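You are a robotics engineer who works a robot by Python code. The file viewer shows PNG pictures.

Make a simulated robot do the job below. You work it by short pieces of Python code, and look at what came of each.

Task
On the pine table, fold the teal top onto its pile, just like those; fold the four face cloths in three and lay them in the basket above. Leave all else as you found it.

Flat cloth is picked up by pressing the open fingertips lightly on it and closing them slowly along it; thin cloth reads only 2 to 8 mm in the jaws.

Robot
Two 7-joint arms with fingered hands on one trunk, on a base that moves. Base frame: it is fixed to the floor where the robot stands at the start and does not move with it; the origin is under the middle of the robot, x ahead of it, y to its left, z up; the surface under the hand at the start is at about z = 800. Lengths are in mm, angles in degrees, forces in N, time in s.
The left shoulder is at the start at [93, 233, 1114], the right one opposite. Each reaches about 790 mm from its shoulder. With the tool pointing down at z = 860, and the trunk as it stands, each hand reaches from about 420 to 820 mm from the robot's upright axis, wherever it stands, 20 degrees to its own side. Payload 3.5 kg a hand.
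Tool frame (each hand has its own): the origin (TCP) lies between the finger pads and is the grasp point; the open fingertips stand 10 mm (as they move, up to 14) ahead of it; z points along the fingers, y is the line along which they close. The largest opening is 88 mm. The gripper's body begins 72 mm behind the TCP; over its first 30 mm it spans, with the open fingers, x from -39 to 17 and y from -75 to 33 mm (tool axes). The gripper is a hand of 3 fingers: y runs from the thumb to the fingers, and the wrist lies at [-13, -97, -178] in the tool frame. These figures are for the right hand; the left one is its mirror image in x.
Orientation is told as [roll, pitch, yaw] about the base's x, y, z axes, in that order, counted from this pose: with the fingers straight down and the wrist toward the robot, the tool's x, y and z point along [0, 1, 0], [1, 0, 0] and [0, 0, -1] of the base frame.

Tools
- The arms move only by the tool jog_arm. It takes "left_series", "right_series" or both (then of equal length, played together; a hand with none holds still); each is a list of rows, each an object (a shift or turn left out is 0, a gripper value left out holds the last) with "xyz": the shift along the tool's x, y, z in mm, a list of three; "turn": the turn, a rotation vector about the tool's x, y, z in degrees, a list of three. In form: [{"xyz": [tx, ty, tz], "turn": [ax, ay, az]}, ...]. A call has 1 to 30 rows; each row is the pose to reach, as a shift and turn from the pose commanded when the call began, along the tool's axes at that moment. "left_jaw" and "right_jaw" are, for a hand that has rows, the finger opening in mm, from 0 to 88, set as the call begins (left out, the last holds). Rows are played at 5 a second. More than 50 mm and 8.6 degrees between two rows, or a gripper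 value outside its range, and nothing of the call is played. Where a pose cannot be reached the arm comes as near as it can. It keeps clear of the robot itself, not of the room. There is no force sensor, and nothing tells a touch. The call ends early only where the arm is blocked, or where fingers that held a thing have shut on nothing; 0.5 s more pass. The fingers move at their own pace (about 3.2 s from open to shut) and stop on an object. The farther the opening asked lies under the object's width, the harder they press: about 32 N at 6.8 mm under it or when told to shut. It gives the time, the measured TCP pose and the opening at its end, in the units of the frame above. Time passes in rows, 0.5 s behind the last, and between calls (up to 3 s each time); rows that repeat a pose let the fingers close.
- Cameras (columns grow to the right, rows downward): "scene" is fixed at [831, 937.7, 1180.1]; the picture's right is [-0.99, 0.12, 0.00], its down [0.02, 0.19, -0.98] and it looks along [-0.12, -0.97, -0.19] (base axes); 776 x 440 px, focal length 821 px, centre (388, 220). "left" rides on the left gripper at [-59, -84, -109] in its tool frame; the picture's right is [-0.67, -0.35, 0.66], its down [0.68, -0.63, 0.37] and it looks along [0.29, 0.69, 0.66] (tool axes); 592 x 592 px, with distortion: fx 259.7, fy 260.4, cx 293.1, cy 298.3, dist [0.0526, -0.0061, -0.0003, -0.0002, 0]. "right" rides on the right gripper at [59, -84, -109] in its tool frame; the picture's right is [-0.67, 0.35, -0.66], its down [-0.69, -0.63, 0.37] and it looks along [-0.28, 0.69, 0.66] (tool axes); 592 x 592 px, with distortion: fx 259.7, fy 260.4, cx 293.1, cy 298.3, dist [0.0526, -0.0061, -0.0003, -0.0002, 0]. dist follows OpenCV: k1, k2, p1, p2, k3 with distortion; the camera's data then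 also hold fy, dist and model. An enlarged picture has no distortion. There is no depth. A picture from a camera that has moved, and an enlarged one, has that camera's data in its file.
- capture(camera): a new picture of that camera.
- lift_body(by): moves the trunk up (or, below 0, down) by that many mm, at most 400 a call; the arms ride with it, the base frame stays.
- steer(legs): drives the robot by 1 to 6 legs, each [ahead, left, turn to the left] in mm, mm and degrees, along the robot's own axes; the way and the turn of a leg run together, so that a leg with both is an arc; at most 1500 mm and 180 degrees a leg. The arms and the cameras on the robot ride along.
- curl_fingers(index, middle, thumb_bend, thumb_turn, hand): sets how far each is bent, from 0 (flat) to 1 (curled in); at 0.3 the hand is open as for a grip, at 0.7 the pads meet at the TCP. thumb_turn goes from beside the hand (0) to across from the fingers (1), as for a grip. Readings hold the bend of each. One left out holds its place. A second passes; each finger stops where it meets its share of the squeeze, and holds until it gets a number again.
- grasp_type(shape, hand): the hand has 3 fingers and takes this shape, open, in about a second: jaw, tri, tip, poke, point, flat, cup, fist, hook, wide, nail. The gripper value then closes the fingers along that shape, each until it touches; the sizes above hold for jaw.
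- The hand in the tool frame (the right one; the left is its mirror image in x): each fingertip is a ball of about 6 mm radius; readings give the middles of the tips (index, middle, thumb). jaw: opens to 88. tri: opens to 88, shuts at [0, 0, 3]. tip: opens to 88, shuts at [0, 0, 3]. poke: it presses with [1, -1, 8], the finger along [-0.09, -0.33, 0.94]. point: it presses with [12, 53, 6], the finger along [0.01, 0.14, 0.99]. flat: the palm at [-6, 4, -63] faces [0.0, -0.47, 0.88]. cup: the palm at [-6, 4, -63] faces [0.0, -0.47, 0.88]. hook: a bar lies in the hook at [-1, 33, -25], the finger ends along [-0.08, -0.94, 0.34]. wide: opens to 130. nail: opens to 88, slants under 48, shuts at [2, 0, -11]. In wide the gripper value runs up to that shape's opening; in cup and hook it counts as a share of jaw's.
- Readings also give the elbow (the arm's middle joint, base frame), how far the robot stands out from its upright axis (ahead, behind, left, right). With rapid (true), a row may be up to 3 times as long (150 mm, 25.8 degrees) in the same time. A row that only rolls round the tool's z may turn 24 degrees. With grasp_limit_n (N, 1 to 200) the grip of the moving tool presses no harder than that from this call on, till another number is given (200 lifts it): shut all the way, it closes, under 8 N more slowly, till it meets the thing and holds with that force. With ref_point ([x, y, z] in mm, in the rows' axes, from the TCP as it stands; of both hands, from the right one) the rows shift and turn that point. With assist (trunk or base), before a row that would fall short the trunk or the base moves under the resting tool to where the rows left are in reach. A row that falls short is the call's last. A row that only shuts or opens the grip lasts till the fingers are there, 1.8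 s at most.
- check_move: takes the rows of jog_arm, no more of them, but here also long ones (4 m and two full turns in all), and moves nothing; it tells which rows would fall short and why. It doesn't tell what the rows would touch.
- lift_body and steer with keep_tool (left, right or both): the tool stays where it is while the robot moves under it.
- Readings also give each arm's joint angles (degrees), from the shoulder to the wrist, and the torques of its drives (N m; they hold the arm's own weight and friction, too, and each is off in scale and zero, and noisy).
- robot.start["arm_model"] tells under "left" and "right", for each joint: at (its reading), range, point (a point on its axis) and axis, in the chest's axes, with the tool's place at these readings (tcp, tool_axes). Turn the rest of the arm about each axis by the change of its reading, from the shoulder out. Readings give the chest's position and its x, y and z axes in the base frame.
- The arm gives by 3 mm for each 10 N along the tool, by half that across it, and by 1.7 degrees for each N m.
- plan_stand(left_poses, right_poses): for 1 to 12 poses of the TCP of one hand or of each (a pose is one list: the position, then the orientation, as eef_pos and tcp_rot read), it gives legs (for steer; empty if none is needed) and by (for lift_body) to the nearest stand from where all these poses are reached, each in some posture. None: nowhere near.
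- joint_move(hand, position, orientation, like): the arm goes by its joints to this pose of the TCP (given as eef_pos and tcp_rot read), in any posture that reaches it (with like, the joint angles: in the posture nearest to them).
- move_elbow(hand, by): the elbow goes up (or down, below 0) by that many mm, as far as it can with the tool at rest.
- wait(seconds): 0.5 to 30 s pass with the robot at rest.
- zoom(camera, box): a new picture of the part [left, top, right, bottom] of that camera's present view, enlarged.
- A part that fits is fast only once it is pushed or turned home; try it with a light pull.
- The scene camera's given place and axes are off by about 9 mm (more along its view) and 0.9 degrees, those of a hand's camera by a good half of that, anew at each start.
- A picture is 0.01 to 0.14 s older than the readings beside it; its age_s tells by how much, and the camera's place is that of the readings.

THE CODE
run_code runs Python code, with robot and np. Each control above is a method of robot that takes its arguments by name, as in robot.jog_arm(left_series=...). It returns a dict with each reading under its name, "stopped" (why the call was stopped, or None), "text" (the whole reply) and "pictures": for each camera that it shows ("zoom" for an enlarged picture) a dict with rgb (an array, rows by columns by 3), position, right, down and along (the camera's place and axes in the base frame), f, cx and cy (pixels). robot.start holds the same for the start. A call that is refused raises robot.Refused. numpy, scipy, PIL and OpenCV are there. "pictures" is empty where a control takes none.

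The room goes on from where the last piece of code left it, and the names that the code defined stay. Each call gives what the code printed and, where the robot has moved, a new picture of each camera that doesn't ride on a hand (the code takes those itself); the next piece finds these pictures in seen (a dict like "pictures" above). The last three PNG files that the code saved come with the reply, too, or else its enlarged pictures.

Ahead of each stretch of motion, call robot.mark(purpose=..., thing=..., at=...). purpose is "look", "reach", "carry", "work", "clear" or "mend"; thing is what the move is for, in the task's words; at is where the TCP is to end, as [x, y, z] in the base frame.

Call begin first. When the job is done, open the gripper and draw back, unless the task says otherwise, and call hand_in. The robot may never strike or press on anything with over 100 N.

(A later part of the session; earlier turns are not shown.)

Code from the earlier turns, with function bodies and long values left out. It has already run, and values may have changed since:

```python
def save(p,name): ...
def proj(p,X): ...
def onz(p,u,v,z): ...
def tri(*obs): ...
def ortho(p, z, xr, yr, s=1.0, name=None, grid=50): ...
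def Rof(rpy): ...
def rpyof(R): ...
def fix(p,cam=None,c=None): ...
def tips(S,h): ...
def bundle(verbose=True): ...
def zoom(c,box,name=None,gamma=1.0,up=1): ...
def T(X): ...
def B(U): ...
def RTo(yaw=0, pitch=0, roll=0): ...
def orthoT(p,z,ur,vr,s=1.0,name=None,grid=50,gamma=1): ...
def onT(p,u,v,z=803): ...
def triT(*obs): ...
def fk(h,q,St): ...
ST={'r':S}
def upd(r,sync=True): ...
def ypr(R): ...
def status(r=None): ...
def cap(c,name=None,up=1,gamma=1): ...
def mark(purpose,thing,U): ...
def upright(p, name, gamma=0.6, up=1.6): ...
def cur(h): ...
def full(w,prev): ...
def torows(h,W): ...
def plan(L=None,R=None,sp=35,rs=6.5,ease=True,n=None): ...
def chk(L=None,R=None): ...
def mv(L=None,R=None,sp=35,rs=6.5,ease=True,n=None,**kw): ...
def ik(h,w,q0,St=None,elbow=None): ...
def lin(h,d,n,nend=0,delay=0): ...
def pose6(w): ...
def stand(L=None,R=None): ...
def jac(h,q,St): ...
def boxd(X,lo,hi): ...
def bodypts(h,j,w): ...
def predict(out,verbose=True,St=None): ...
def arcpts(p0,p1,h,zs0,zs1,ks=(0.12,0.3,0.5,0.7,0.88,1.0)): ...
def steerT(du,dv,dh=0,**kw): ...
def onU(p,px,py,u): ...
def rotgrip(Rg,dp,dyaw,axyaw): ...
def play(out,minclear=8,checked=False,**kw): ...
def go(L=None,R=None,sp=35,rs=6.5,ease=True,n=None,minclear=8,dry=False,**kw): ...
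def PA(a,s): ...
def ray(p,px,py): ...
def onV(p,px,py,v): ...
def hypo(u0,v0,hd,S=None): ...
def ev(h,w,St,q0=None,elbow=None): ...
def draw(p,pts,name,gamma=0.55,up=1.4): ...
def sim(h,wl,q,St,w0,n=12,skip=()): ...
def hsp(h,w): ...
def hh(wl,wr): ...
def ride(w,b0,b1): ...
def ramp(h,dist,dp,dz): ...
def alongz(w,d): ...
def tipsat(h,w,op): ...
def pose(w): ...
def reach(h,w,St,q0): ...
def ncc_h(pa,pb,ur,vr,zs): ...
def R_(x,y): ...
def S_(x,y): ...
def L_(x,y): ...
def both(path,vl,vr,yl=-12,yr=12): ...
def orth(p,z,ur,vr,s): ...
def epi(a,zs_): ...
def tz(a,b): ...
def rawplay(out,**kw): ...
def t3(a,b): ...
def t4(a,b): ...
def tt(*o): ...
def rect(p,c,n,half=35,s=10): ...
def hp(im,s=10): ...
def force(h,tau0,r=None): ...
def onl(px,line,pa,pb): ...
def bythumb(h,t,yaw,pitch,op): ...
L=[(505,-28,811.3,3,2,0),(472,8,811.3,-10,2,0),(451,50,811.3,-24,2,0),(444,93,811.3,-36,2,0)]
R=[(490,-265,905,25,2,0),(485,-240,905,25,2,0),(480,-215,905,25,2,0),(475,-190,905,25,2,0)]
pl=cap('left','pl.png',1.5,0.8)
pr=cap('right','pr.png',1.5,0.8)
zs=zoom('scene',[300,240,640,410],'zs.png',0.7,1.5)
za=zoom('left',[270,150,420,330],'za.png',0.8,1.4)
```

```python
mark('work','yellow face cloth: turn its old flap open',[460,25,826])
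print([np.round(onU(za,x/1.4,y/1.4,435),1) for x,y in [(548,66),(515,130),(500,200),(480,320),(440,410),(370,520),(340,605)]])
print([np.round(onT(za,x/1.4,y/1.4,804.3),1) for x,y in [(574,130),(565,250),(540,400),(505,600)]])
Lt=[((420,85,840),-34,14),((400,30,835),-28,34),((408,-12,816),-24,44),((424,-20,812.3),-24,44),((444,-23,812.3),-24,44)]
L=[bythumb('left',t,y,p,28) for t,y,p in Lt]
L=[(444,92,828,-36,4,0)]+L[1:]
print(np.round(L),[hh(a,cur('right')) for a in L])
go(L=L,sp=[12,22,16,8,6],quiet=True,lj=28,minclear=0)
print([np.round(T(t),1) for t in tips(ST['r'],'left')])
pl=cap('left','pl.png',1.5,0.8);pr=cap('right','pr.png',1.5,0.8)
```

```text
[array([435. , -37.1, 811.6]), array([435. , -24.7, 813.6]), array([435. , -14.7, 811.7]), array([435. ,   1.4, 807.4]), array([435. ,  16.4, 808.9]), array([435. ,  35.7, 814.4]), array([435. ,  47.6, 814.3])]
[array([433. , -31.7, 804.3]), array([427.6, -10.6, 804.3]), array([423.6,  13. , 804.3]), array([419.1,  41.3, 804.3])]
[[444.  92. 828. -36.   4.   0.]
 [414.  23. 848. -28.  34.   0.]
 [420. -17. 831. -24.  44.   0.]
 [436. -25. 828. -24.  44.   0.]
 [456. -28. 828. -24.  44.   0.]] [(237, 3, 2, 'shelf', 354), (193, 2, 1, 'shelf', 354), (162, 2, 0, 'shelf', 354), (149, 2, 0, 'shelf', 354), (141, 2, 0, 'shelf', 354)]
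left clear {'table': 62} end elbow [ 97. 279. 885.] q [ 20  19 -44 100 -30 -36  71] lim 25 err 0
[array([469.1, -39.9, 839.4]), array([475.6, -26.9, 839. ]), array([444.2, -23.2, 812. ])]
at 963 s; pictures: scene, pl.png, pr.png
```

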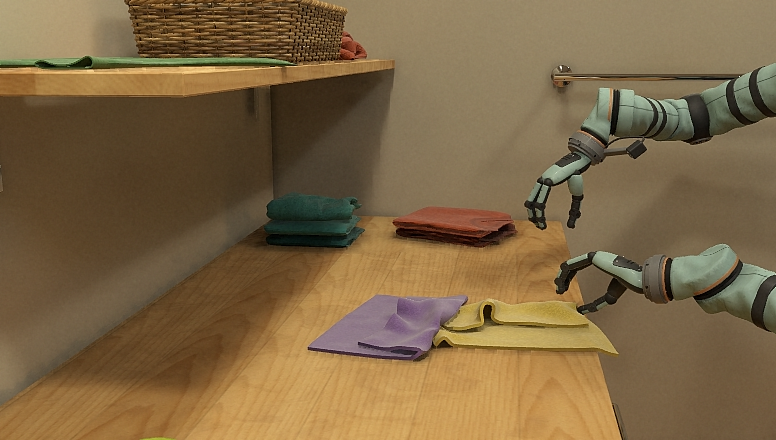

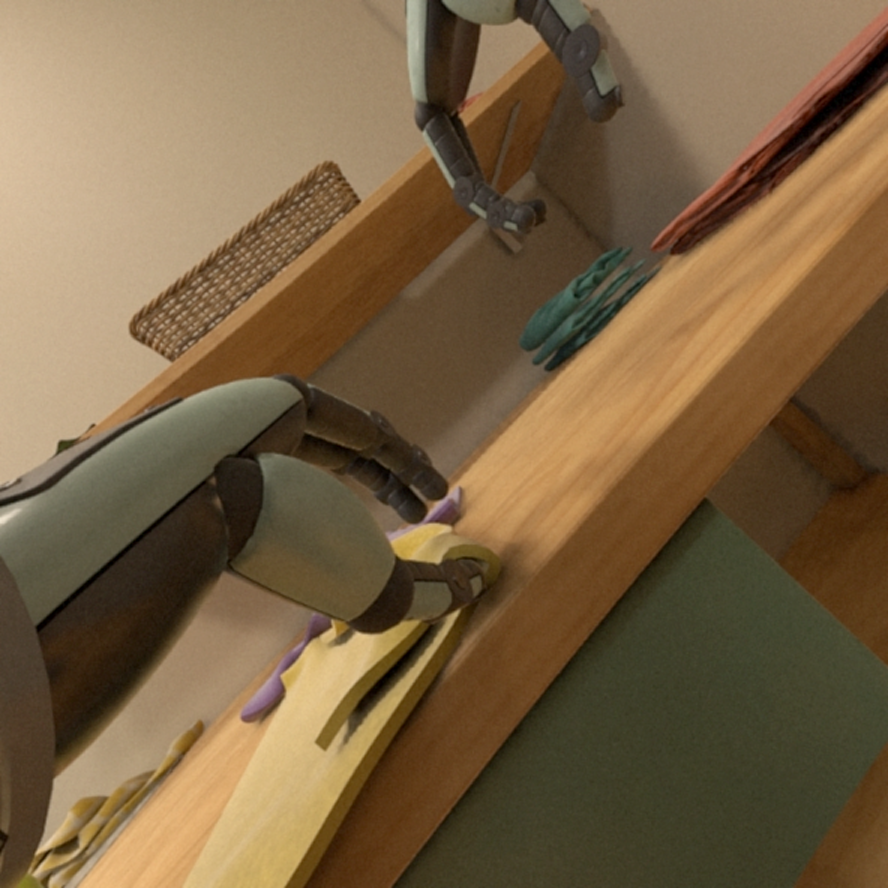

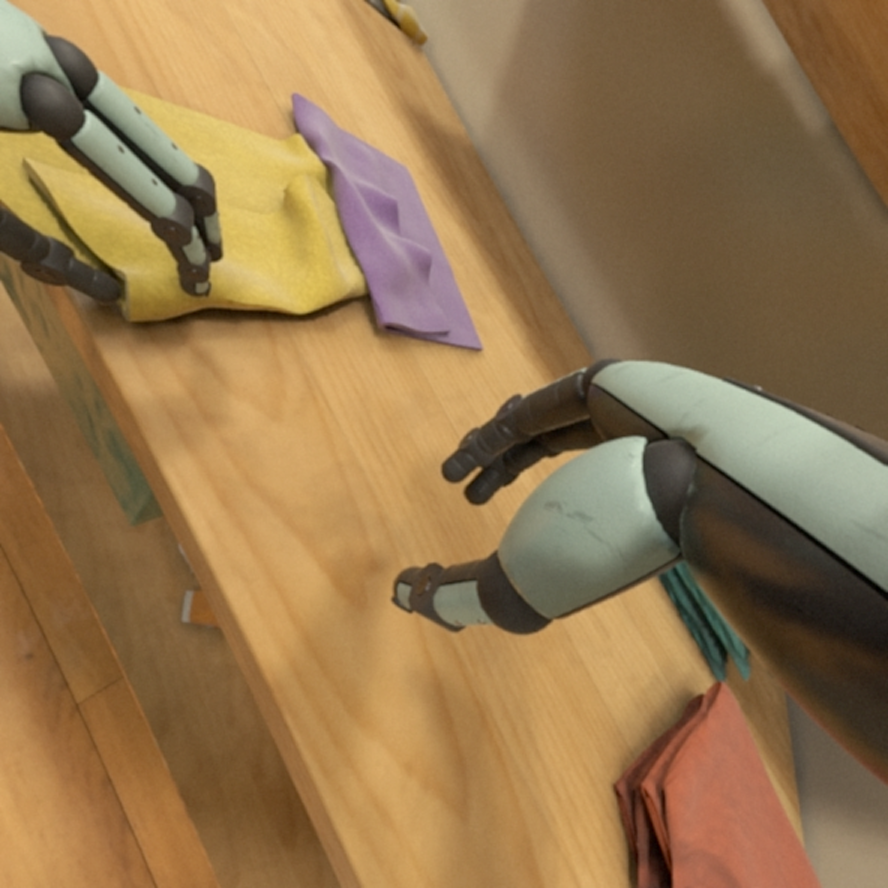

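```python
za=zoom('left',[195,335,365,520],'za.png',0.8,1.4)
zb=zoom('right',[5,95,135,230],'zb.png',0.8,1.4)
zs=zoom('scene',[540,280,630,345],'zs.png',0.7,1.5)
```

```text
at 963 s; pictures: za.png, zb.png, zs.png
```

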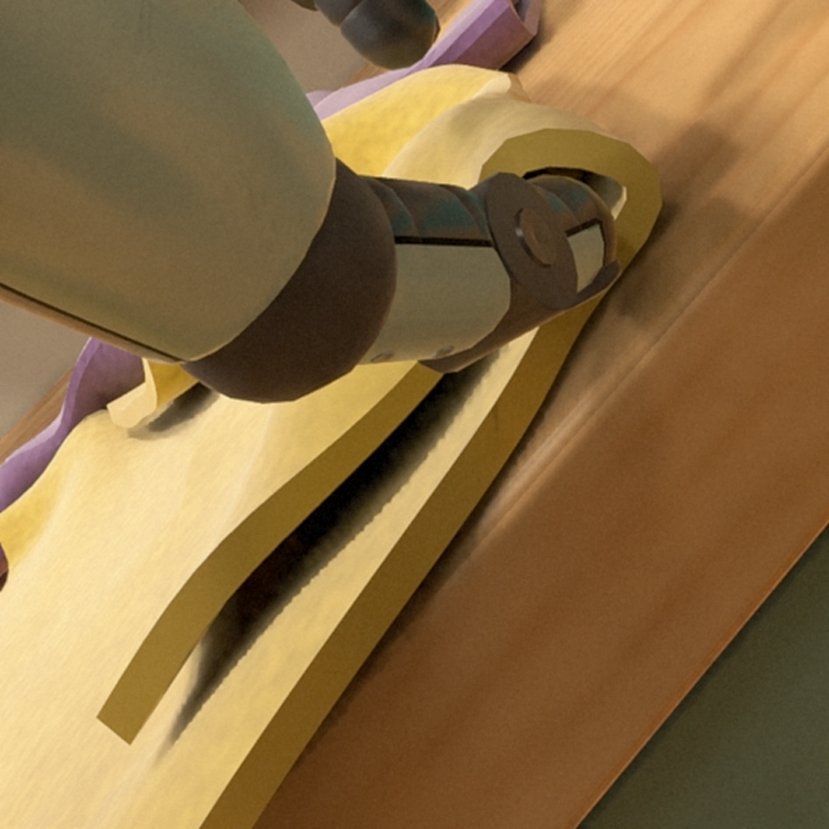

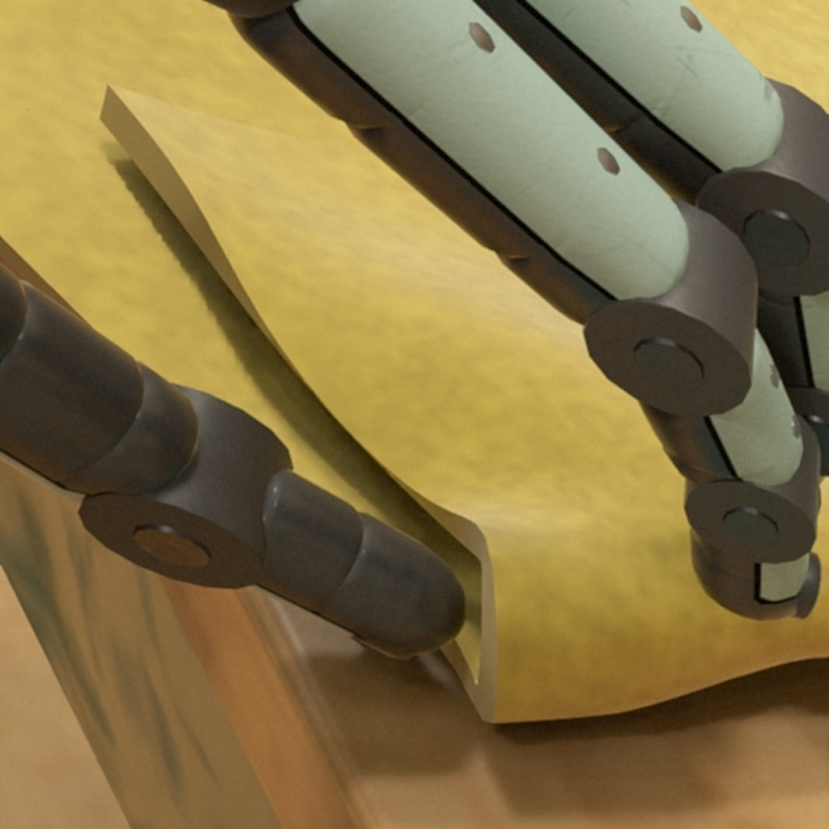

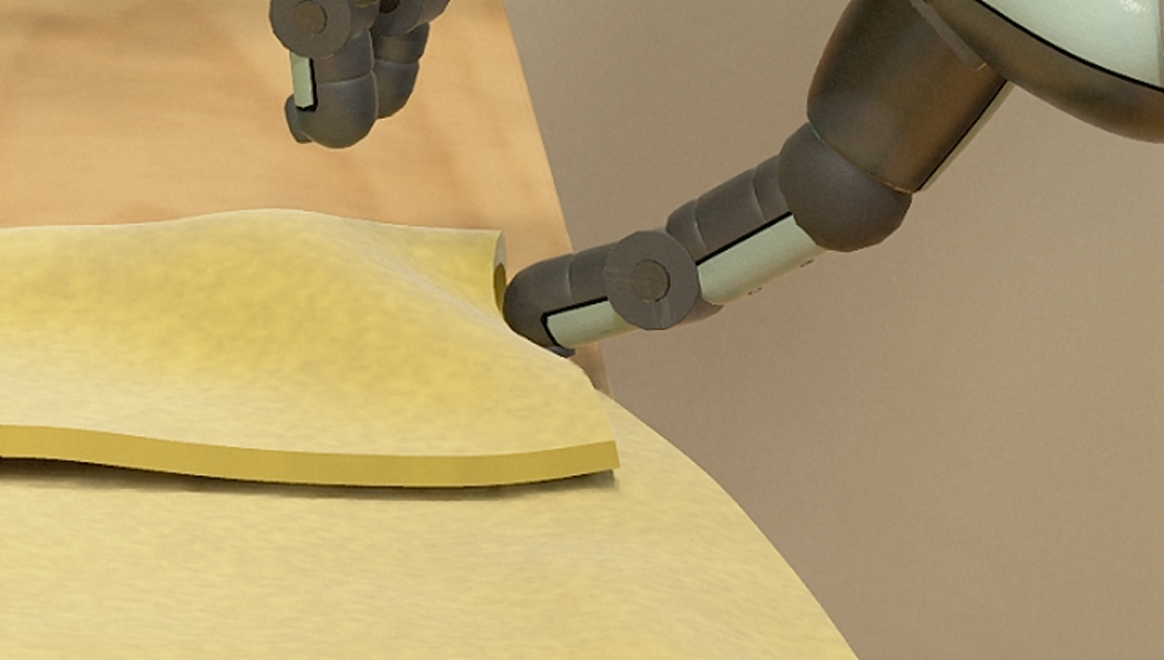

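```python
def byfing(h,t,yaw,pitch,op):
    w=np.array([0,0,0,yaw,pitch,0.]);tp=tipsat(h,w,op);w[:3]=np.array(t)-(tp[0]+tp[1])/2;return tuple(w)
L=[(448,-22,842,-22,36,0),byfing('left',(478,15,846),-18,14,28),byfing('left',(484,27,828),-14,0,28),byfing('left',(484,27,813.3),-14,-6,28)]
go(L=L,sp=[12,16,14,9],rs=8,quiet=True,minclear=-10)
go(L=[byfing('left',(440,28,813.3),-14,-6,28)],sp=9,quiet=True,minclear=-10)
go(L=[byfing('left',(436,32,838),-20,8,28),bythumb('left',(385,45,822),-32,36,28)],sp=16,rs=8,quiet=True,minclear=-10)
pl=cap('left','pl.png',1.5,0.8);pr=cap('right','pr.png',1.5,0.8)
zs=zoom('scene',[470,265,660,380],'zs.png',0.7,1.5)
```

```text
left clear {'table': 59} end elbow [194. 256. 931.] q [  40   17  -33   95   48 -101   63] lim 34 err 0
left clear {'table': 59} end elbow [166. 264. 912.] q [  33   17  -34  105   48 -107   68] lim 38 err 0
left clear {'table': 71} end elbow [ 63. 363. 909.] q [ 14  35 -41 118   1 -37  50] lim 24 err 0
at 969 s; pictures: scene, pl.png, pr.png, zs.png
```

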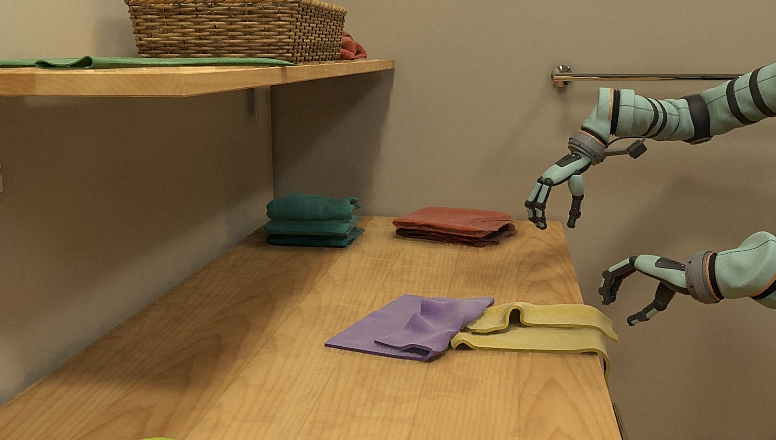

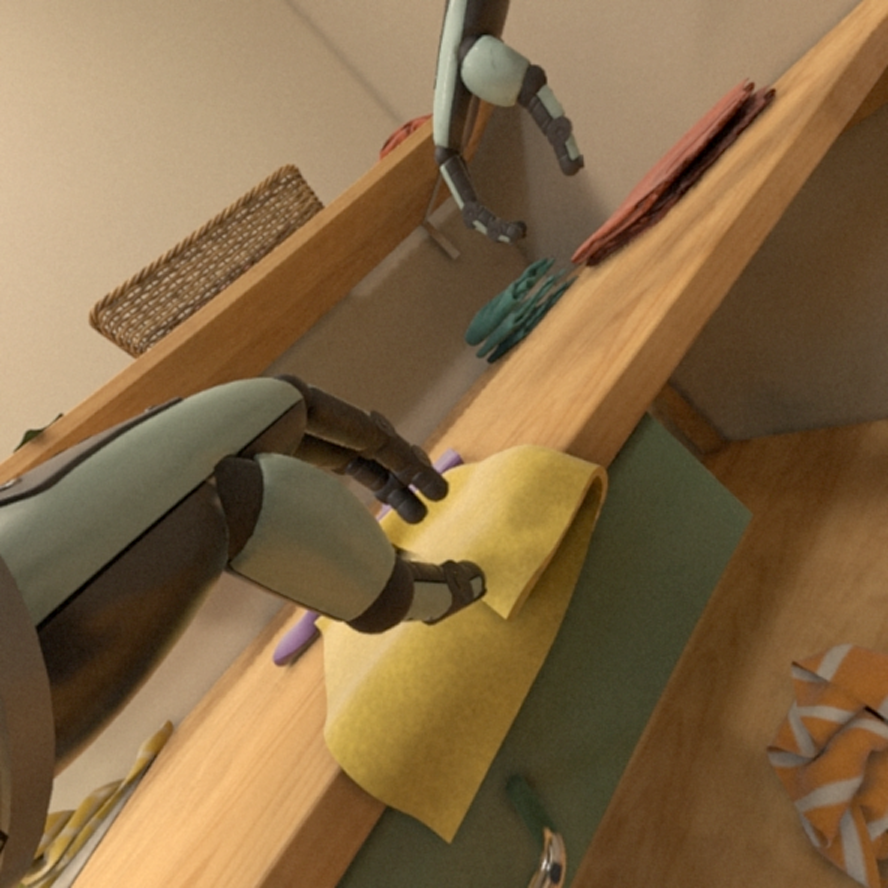

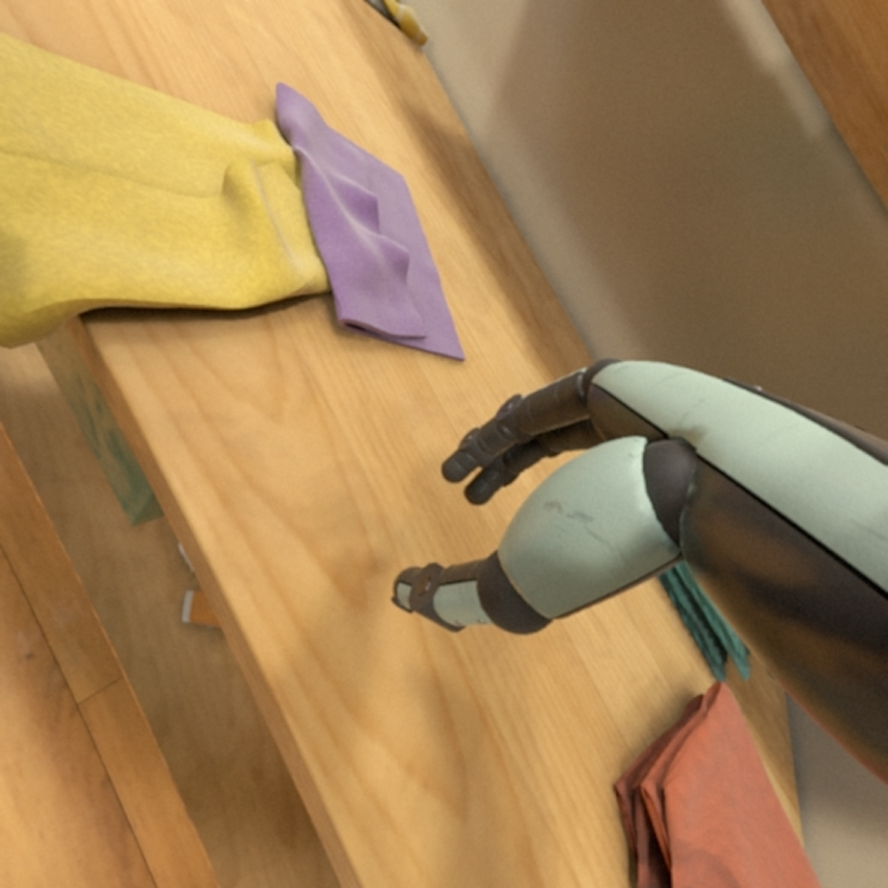

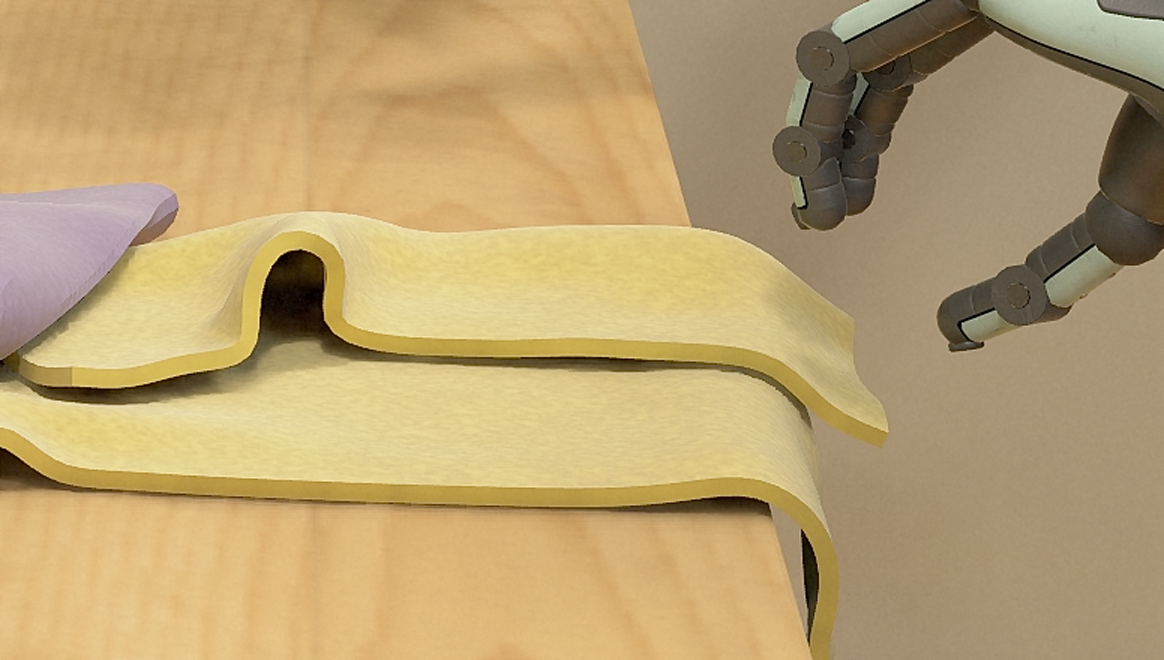

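```python
Y1=tt((pl,506,617),(zs,887,432));print(Y1)
print('Y4',[np.round(onU(pl,450/1.5,841/1.5,u)) for u in (418,424,430)])
print('crease end',tt((pl,603,468),(zs,853,320)))
print([np.round(onV(zs,x/1.5,y/1.5,Y1[0][1]),1) for x,y in [(887,432),(830,397),(780,362),(730,345),(600,340)]])
print([np.round(onV(zs,x/1.5,y/1.5,Y1[0][1]),1) for x,y in [(815,440),(790,395)]],[np.round(onV(zs,x/1.5,y/1.5,115),1) for x,y in [(835,560),(830,650),(790,495)]])
```

```text
(array([398.6,  45.9, 793.2]), array([0.8, 0.8]))
Y4 [array([418., 122., 752.]), array([424., 125., 747.]), array([430., 127., 743.])]
crease end (array([397.8, -30.5, 794.8]), array([1.3, 1.3]))
[array([398.9,  45.9, 793.9]), array([412.5,  45.9, 801.9]), array([424.4,  45.9, 809.9]), array([436.1,  45.9, 813.5]), array([466.2,  45.9, 813.1])]
[array([415.4,  45.9, 791. ]), array([421.7,  45.9, 801.8])] [array([418.1, 115. , 787.7]), array([418. , 115. , 766.4]), array([428.6, 115. , 802.4])]
at 969 s; pictures: none, as the robot has not moved
```

```python
Lt=[((380,48,795),-42,48),((391,42,781),-45,55),((403,38,783),-45,55),((408,35,798),-45,55)]
L=[bythumb('left',t,y,p,28) for t,y,p in Lt]
R=[(474,-205,906,25,2,0),(473,-220,907,25,2,0),(472,-235,908,25,2,0),(470,-245,908,25,2,0)]
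go(L=L,R=R,sp=[14,10,7,7],rs=8,quiet=True,minclear=4)
w=np.array(bythumb('left',(408,35,798),-45,55,4))-cur('left')
play({'left':lin('left',w[:3],5,2)},lj=0,lim=18,minclear=-10,quiet=True)
status()
pl=cap('left','pl.png',1.5,0.8)
zs=zoom('scene',[540,280,660,370],'zs.png',0.7,1.5)
```

```text
left clear {'table': 54} end elbow [ 51. 341. 895.] q [ 11  29 -35  98 -19  13  39] lim 29 err 0
right clear {'rail': 73} end elbow [ 179. -503. 1071.] q [ 45  63 -41 111  73 -70  49] lim 32 err 0
t 972.9 stopped None base [-47.  -28.2] 0.3 chest [ -38.   -31.7 1167.2] bow 6.9 travel [-244.0, 211.0] out [570.0, 250.0, 450.0, 550.0]
  left [409.6  33.8 805.8] [-45.4  55.1   0.5] w 0.0 elbow [ 42.8 342.2 895. ] q [ 10  30 -35  97 -18  15  36]
  right [ 470.6 -244.4  907.4] [24.9  1.9  0.3] w 36.5 elbow [ 179.6 -504.6 1071. ] q [ 45  63 -41 112  73 -70  50]
at 973 s; pictures: scene, pl.png, zs.png
```

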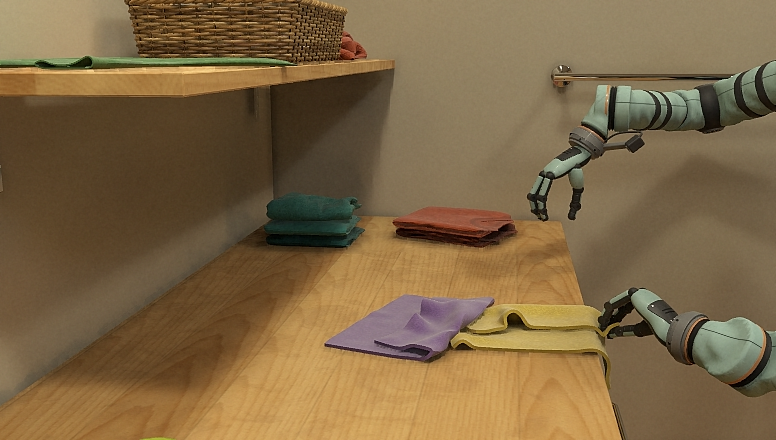

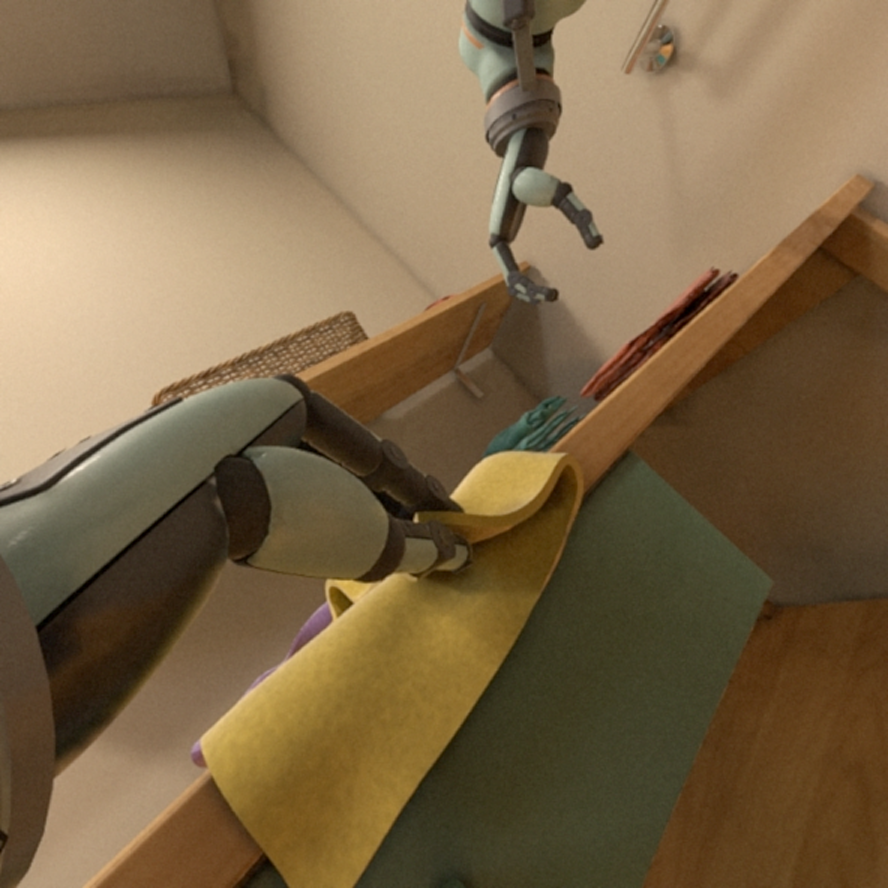

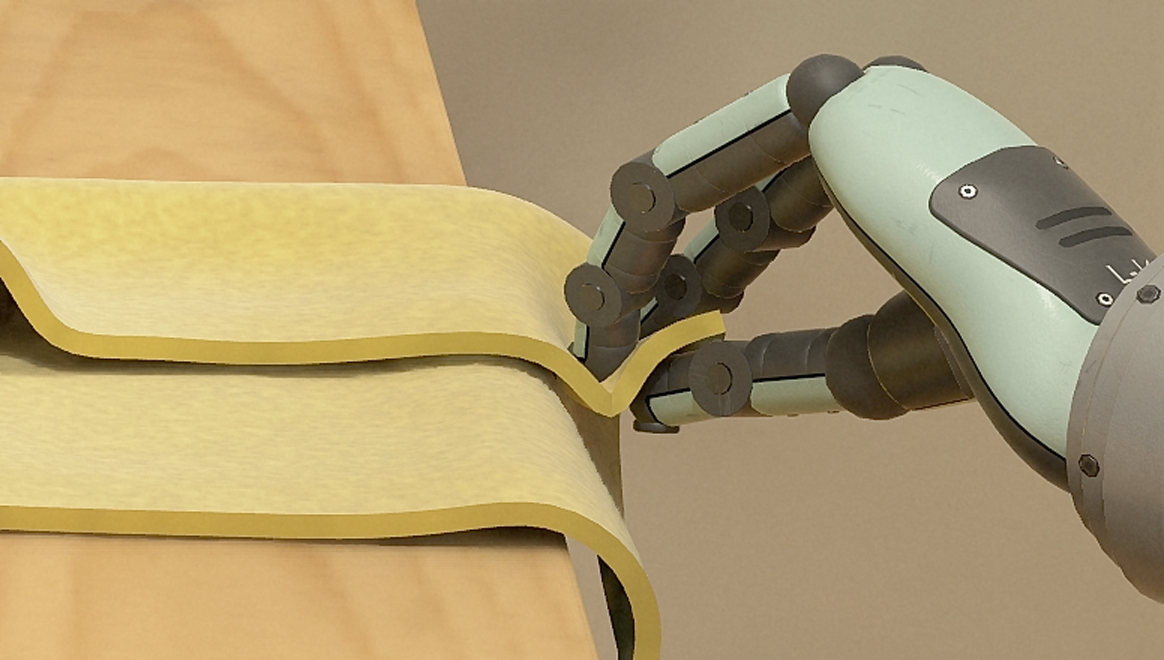

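```python
mark('work','yellow face cloth: turn its old flap open',[424,-108,826])
L=[(416,18,848,-50,44,0),(423,-22,876,-58,26,0),(425,-70,866,-66,8,0),(424,-108,828,-70,-6,0)]
print([hh(a,cur('right')) for a in L])
go(L=L,sp=16,rs=7,quiet=True,minclear=-10)
status()
pl=cap('left','pl.png',1.5,0.8);pr=cap('right','pr.png',1.5,0.8)
zs=zoom('scene',[320,240,660,410],'zs.png',0.7,1.5)
```

```text
[(245, 1, 1, 'shelf', 357), (191, 2, 2, 'shelf', 357), (135, 2, 1, 'shelf', 357), (95, 3, 0, 'shelf', 357)]
left clear {'table': 63} end elbow [ 281.   67. 1253.] q [ 122    0 -149   80   69   18   63] lim -2 err 0
t 977.1 stopped None base [-47.  -28.2] 0.3 chest [ -37.   -33.1 1167.6] bow 7.0 travel [-244.0, 211.0] out [570.0, 250.0, 310.0, 550.0]
  left [ 424.3 -108.2  828.1] [-70.   -5.8  -0.1] w 0.0 elbow [ 288.    80.3 1256. ] q [ 121    4 -146   81   67   14   63]
  right [ 470.6 -245.1  907.2] [24.9  2.   0.4] w 36.5 elbow [ 178.6 -504.8 1072. ] q [ 45  63 -41 112  73 -70  50]
at 977 s; pictures: scene, pl.png, pr.png, zs.png
```

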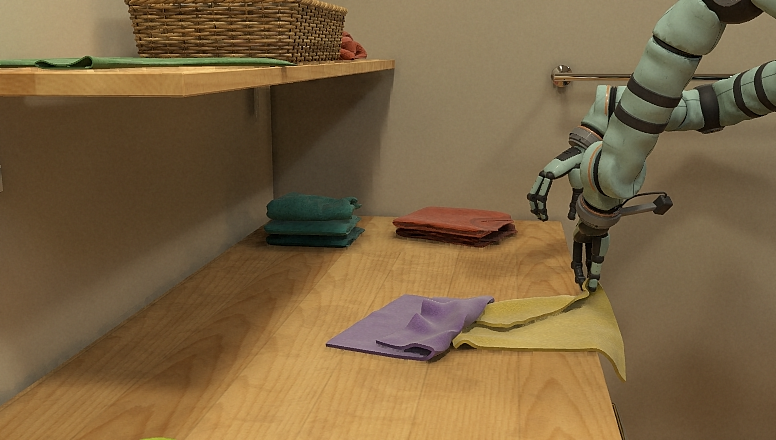

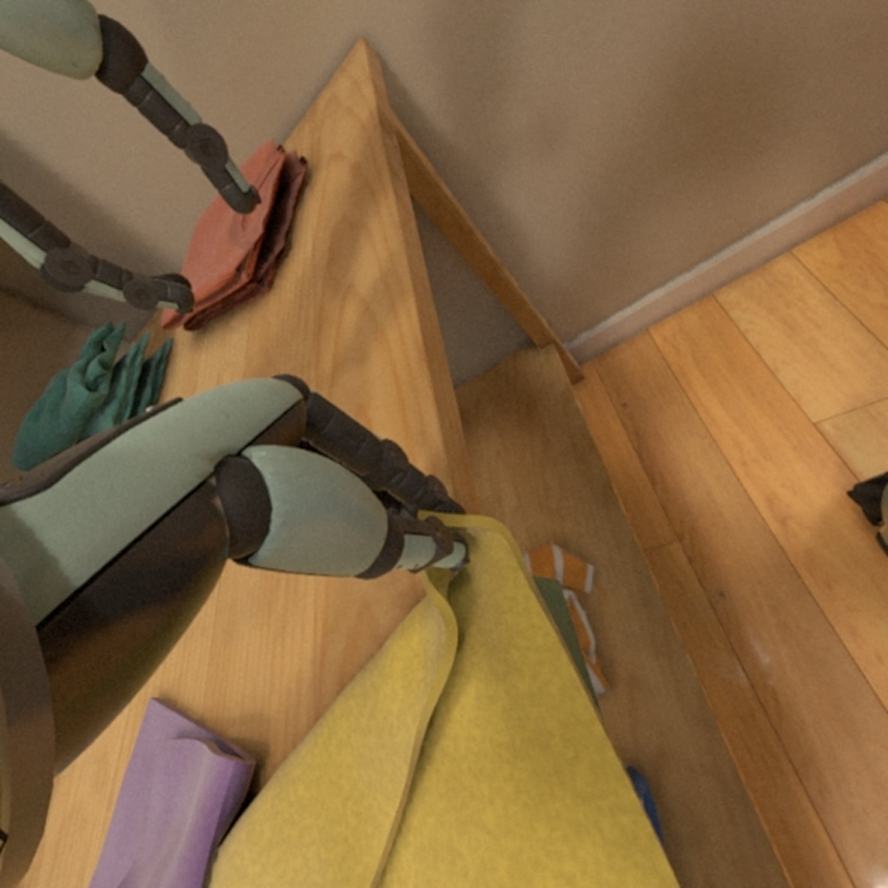

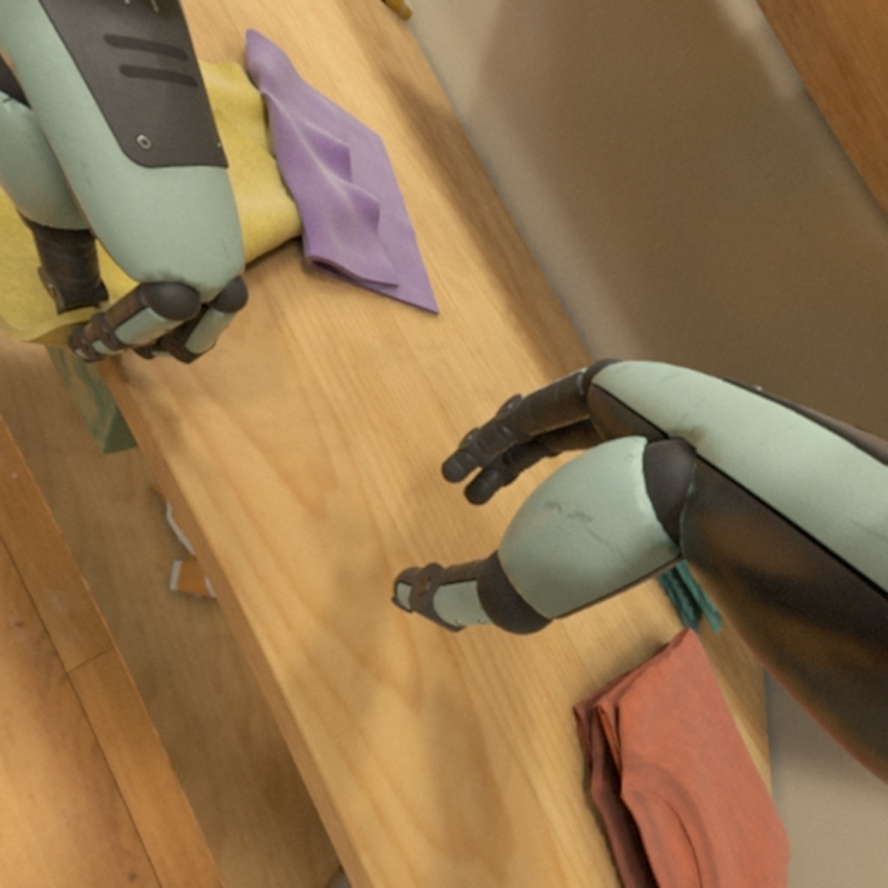

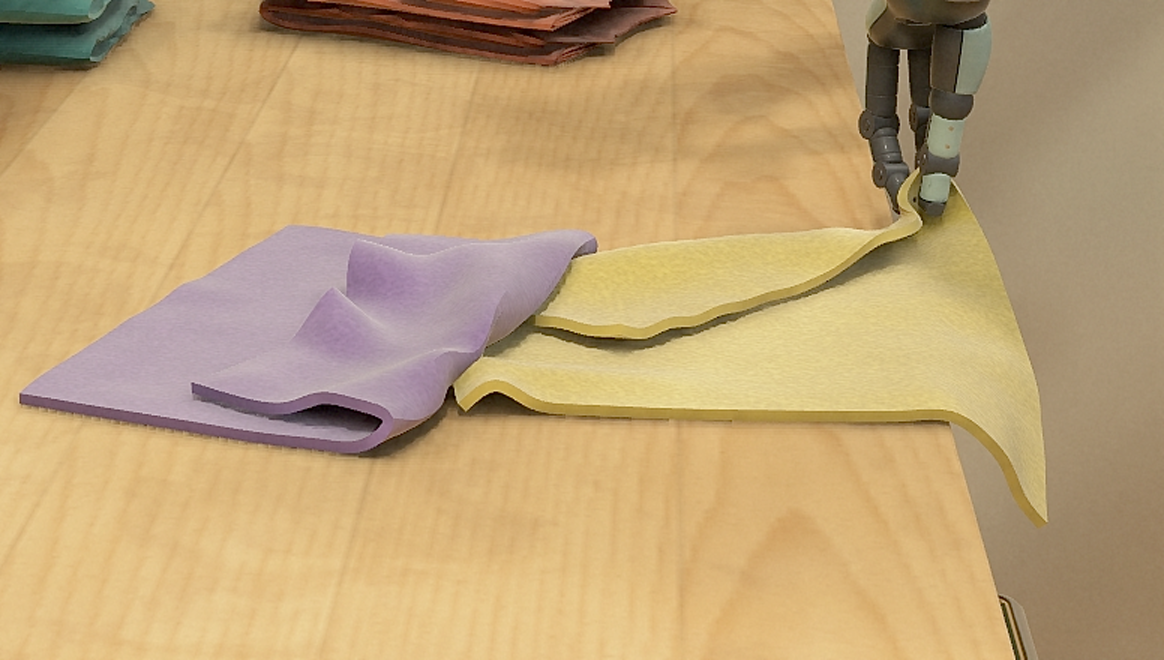

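```python
mark('reach','yellow face cloth: near corners',[370,135,830])
play({'left':lin('left',[7,-14,-6],4,2)},lj=26,minclear=-10,quiet=True)
L=[(430,-120,850,-68,-2,0),(424,-60,885,-62,14,0),(410,20,890,-50,32,0),(385,100,865,-38,42,0),(368,140,835,-32,48,0)]
R=[(470,-245,908,25,2,0),(455,-240,905,25,6,0),(425,-215,895,24,18,0),(392,-175,872,22,34,0),(372,-135,848,20,46,0)]
print([hh(a,b) for a,b in zip(L,R)])
go(L=L,R=R,sp=25,rs=7,quiet=True,lj=28,rj=28)
status()
pl=cap('left','pl.png',1.5,0.8);pr=cap('right','pr.png',1.5,0.8)
zs=zoom('scene',[480,260,680,400],'zs.png',0.7,1.5)
```

```text
[(82, 8, 1, 'shelf', 357), (136, 2, 2, 'shelf', 375), (200, 2, 2, 'shelf', 416), (245, 1, 1, 'shelf', 469), (248, 0, 0, 'shelf', 507)]
left clear {'table': 80} end elbow [ 188.  444. 1098.] q [  59   66 -113  118  -51  -75  159] lim 13 err 0
right clear {'rail': 67} end elbow [ -27. -399.  891.] q [ -3  28 -34 123 -32 -30  64] lim 13 err 0
t 984.4 stopped None base [-47.1 -28.1] 0.3 chest [ -38.6  -30.6 1167. ] bow 6.9 travel [-244.0, 211.0] out [450.0, 250.0, 550.0, 440.0]
  left [368.1 139.7 834.9] [-32.3  47.8   0.2] w 28.1 elbow [ 194.1  441.3 1102. ] q [  62   66 -116  119  -49  -77  159]
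  right [ 372.8 -133.3  847.8] [19.9 45.9  0.1] w 27.8 elbow [ -28.4 -395.3  889. ] q [ -4  27 -34 123 -31 -30  62]
at 984 s; pictures: scene, pl.png, pr.png, zs.png
```

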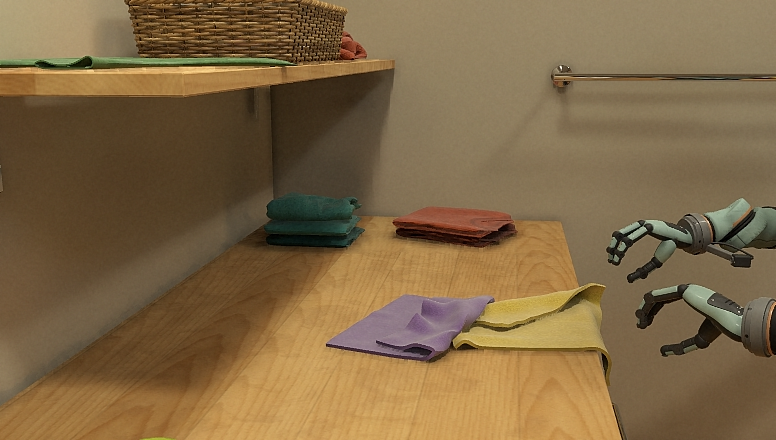

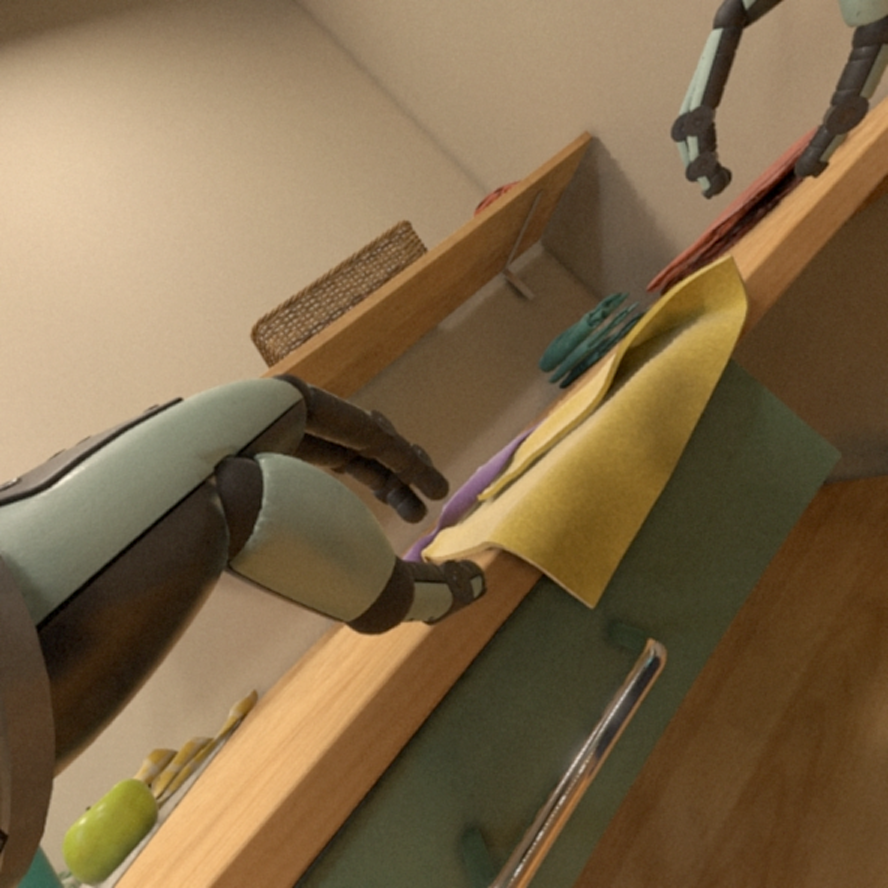

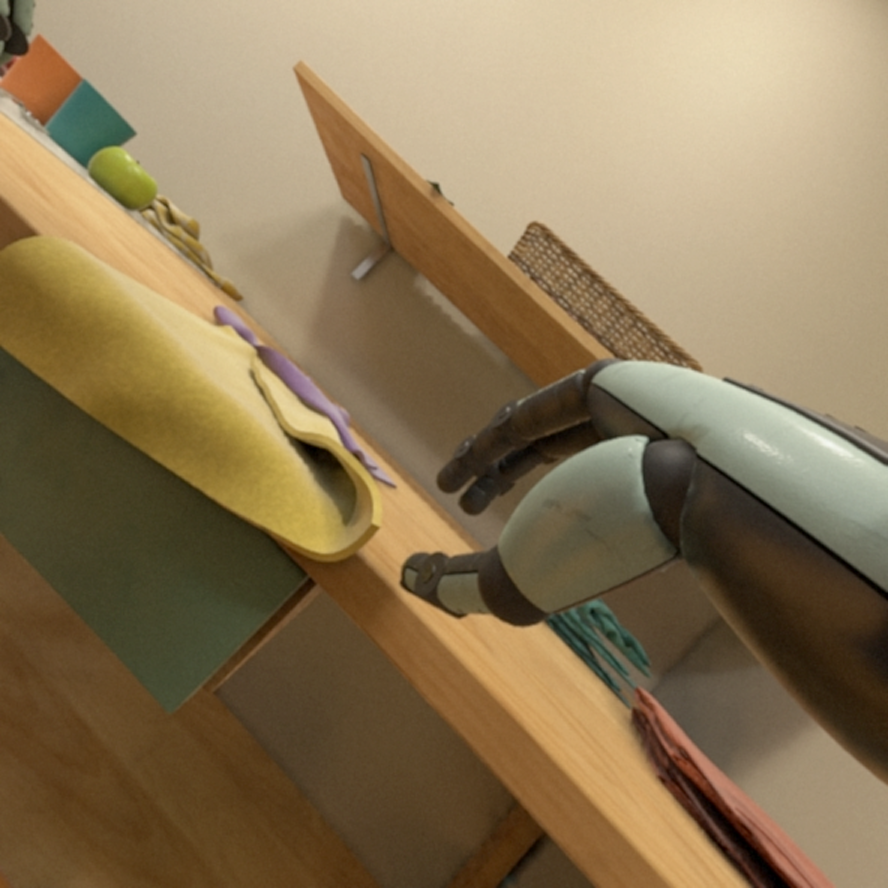

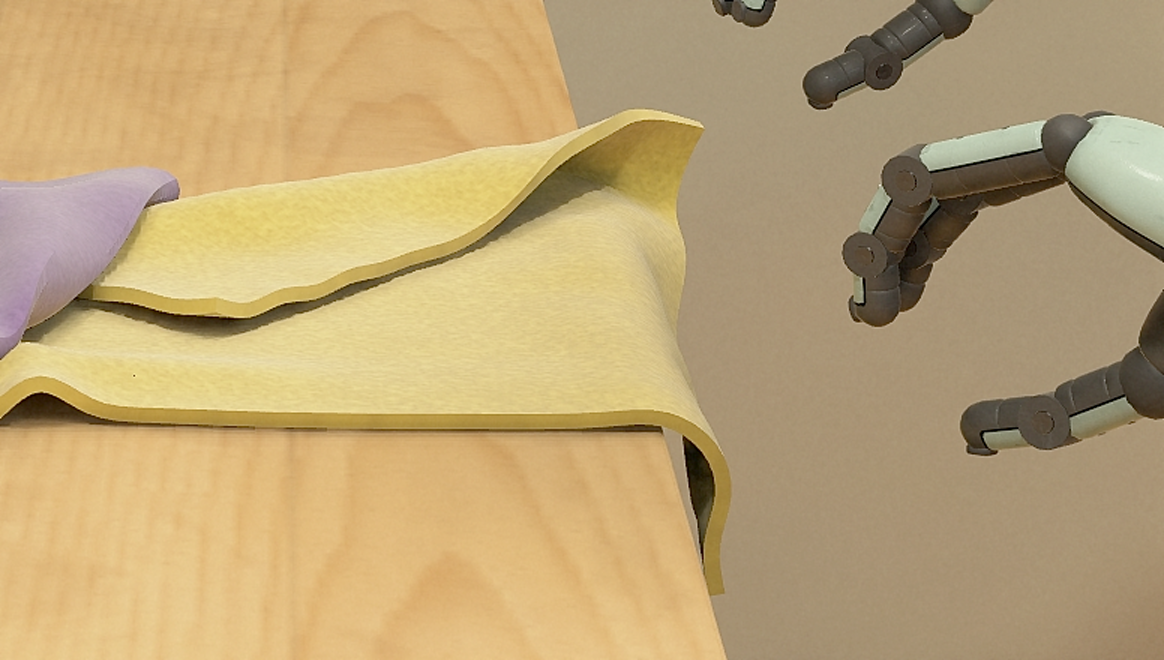

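```python
print('Y1',tt((pl,731,257),(pr,378,527),(zs,703,125)))
print('hem',tt((pl,747,305),(pr,330,558),(zs,678,215)))
print('top',tt((pr,365,470),(zs,630,112),(pl,680,283)))
print('Y4',tt((pl,592,606),(zs,715,593)))
mark('reach','yellow face cloth: near corners',[405,105,812])
r=robot.move_elbow(hand='left',by=-190);upd(r,sync=False);status()
```

```text
Y1 (array([ 401.1, -115.4,  821.9]), array([2. , 1. , 1.4]))
hem (array([ 409.4, -108.3,  793.4]), array([3.3, 2.5, 2.4]))
top (array([422.6, -93.1, 831.8]), array([2.8, 3.1, 3.9]))
Y4 (array([415.7, 104.2, 750.9]), array([0.8, 0.8]))
t 986.4 stopped None base [-47.1 -28.1] 0.3 chest [ -39.4  -30.6 1167.3] bow 6.9 travel [-244.0, 211.0] out [450.0, 250.0, 520.0, 440.0]
  left [368.  139.9 834.7] [-31.8  48.   -0.4] w 28.1 elbow [-30.8 407.2 936. ] q [ -5  43 -26 118 -71  -4 104]
  right [ 373.  -133.3  847.7] [19.9 45.9  0.1] w 27.8 elbow [ -28.4 -395.3  889. ] q [ -4  27 -34 123 -31 -30  62]
at 986 s; pictures: scene
```

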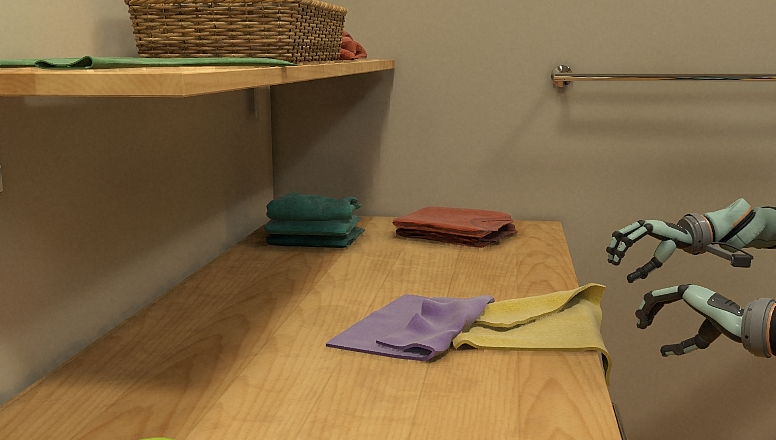

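```python
za=zoom('left',[385,150,525,290],'za.png',0.8,1.4)
zb=zoom('right',[160,260,290,390],'zb.png',0.8,1.4)
zs=zoom('scene',[550,270,620,325],'zs.png',0.7,1.5)
```

```text
at 986 s; pictures: za.png, zb.png, zs.png
```

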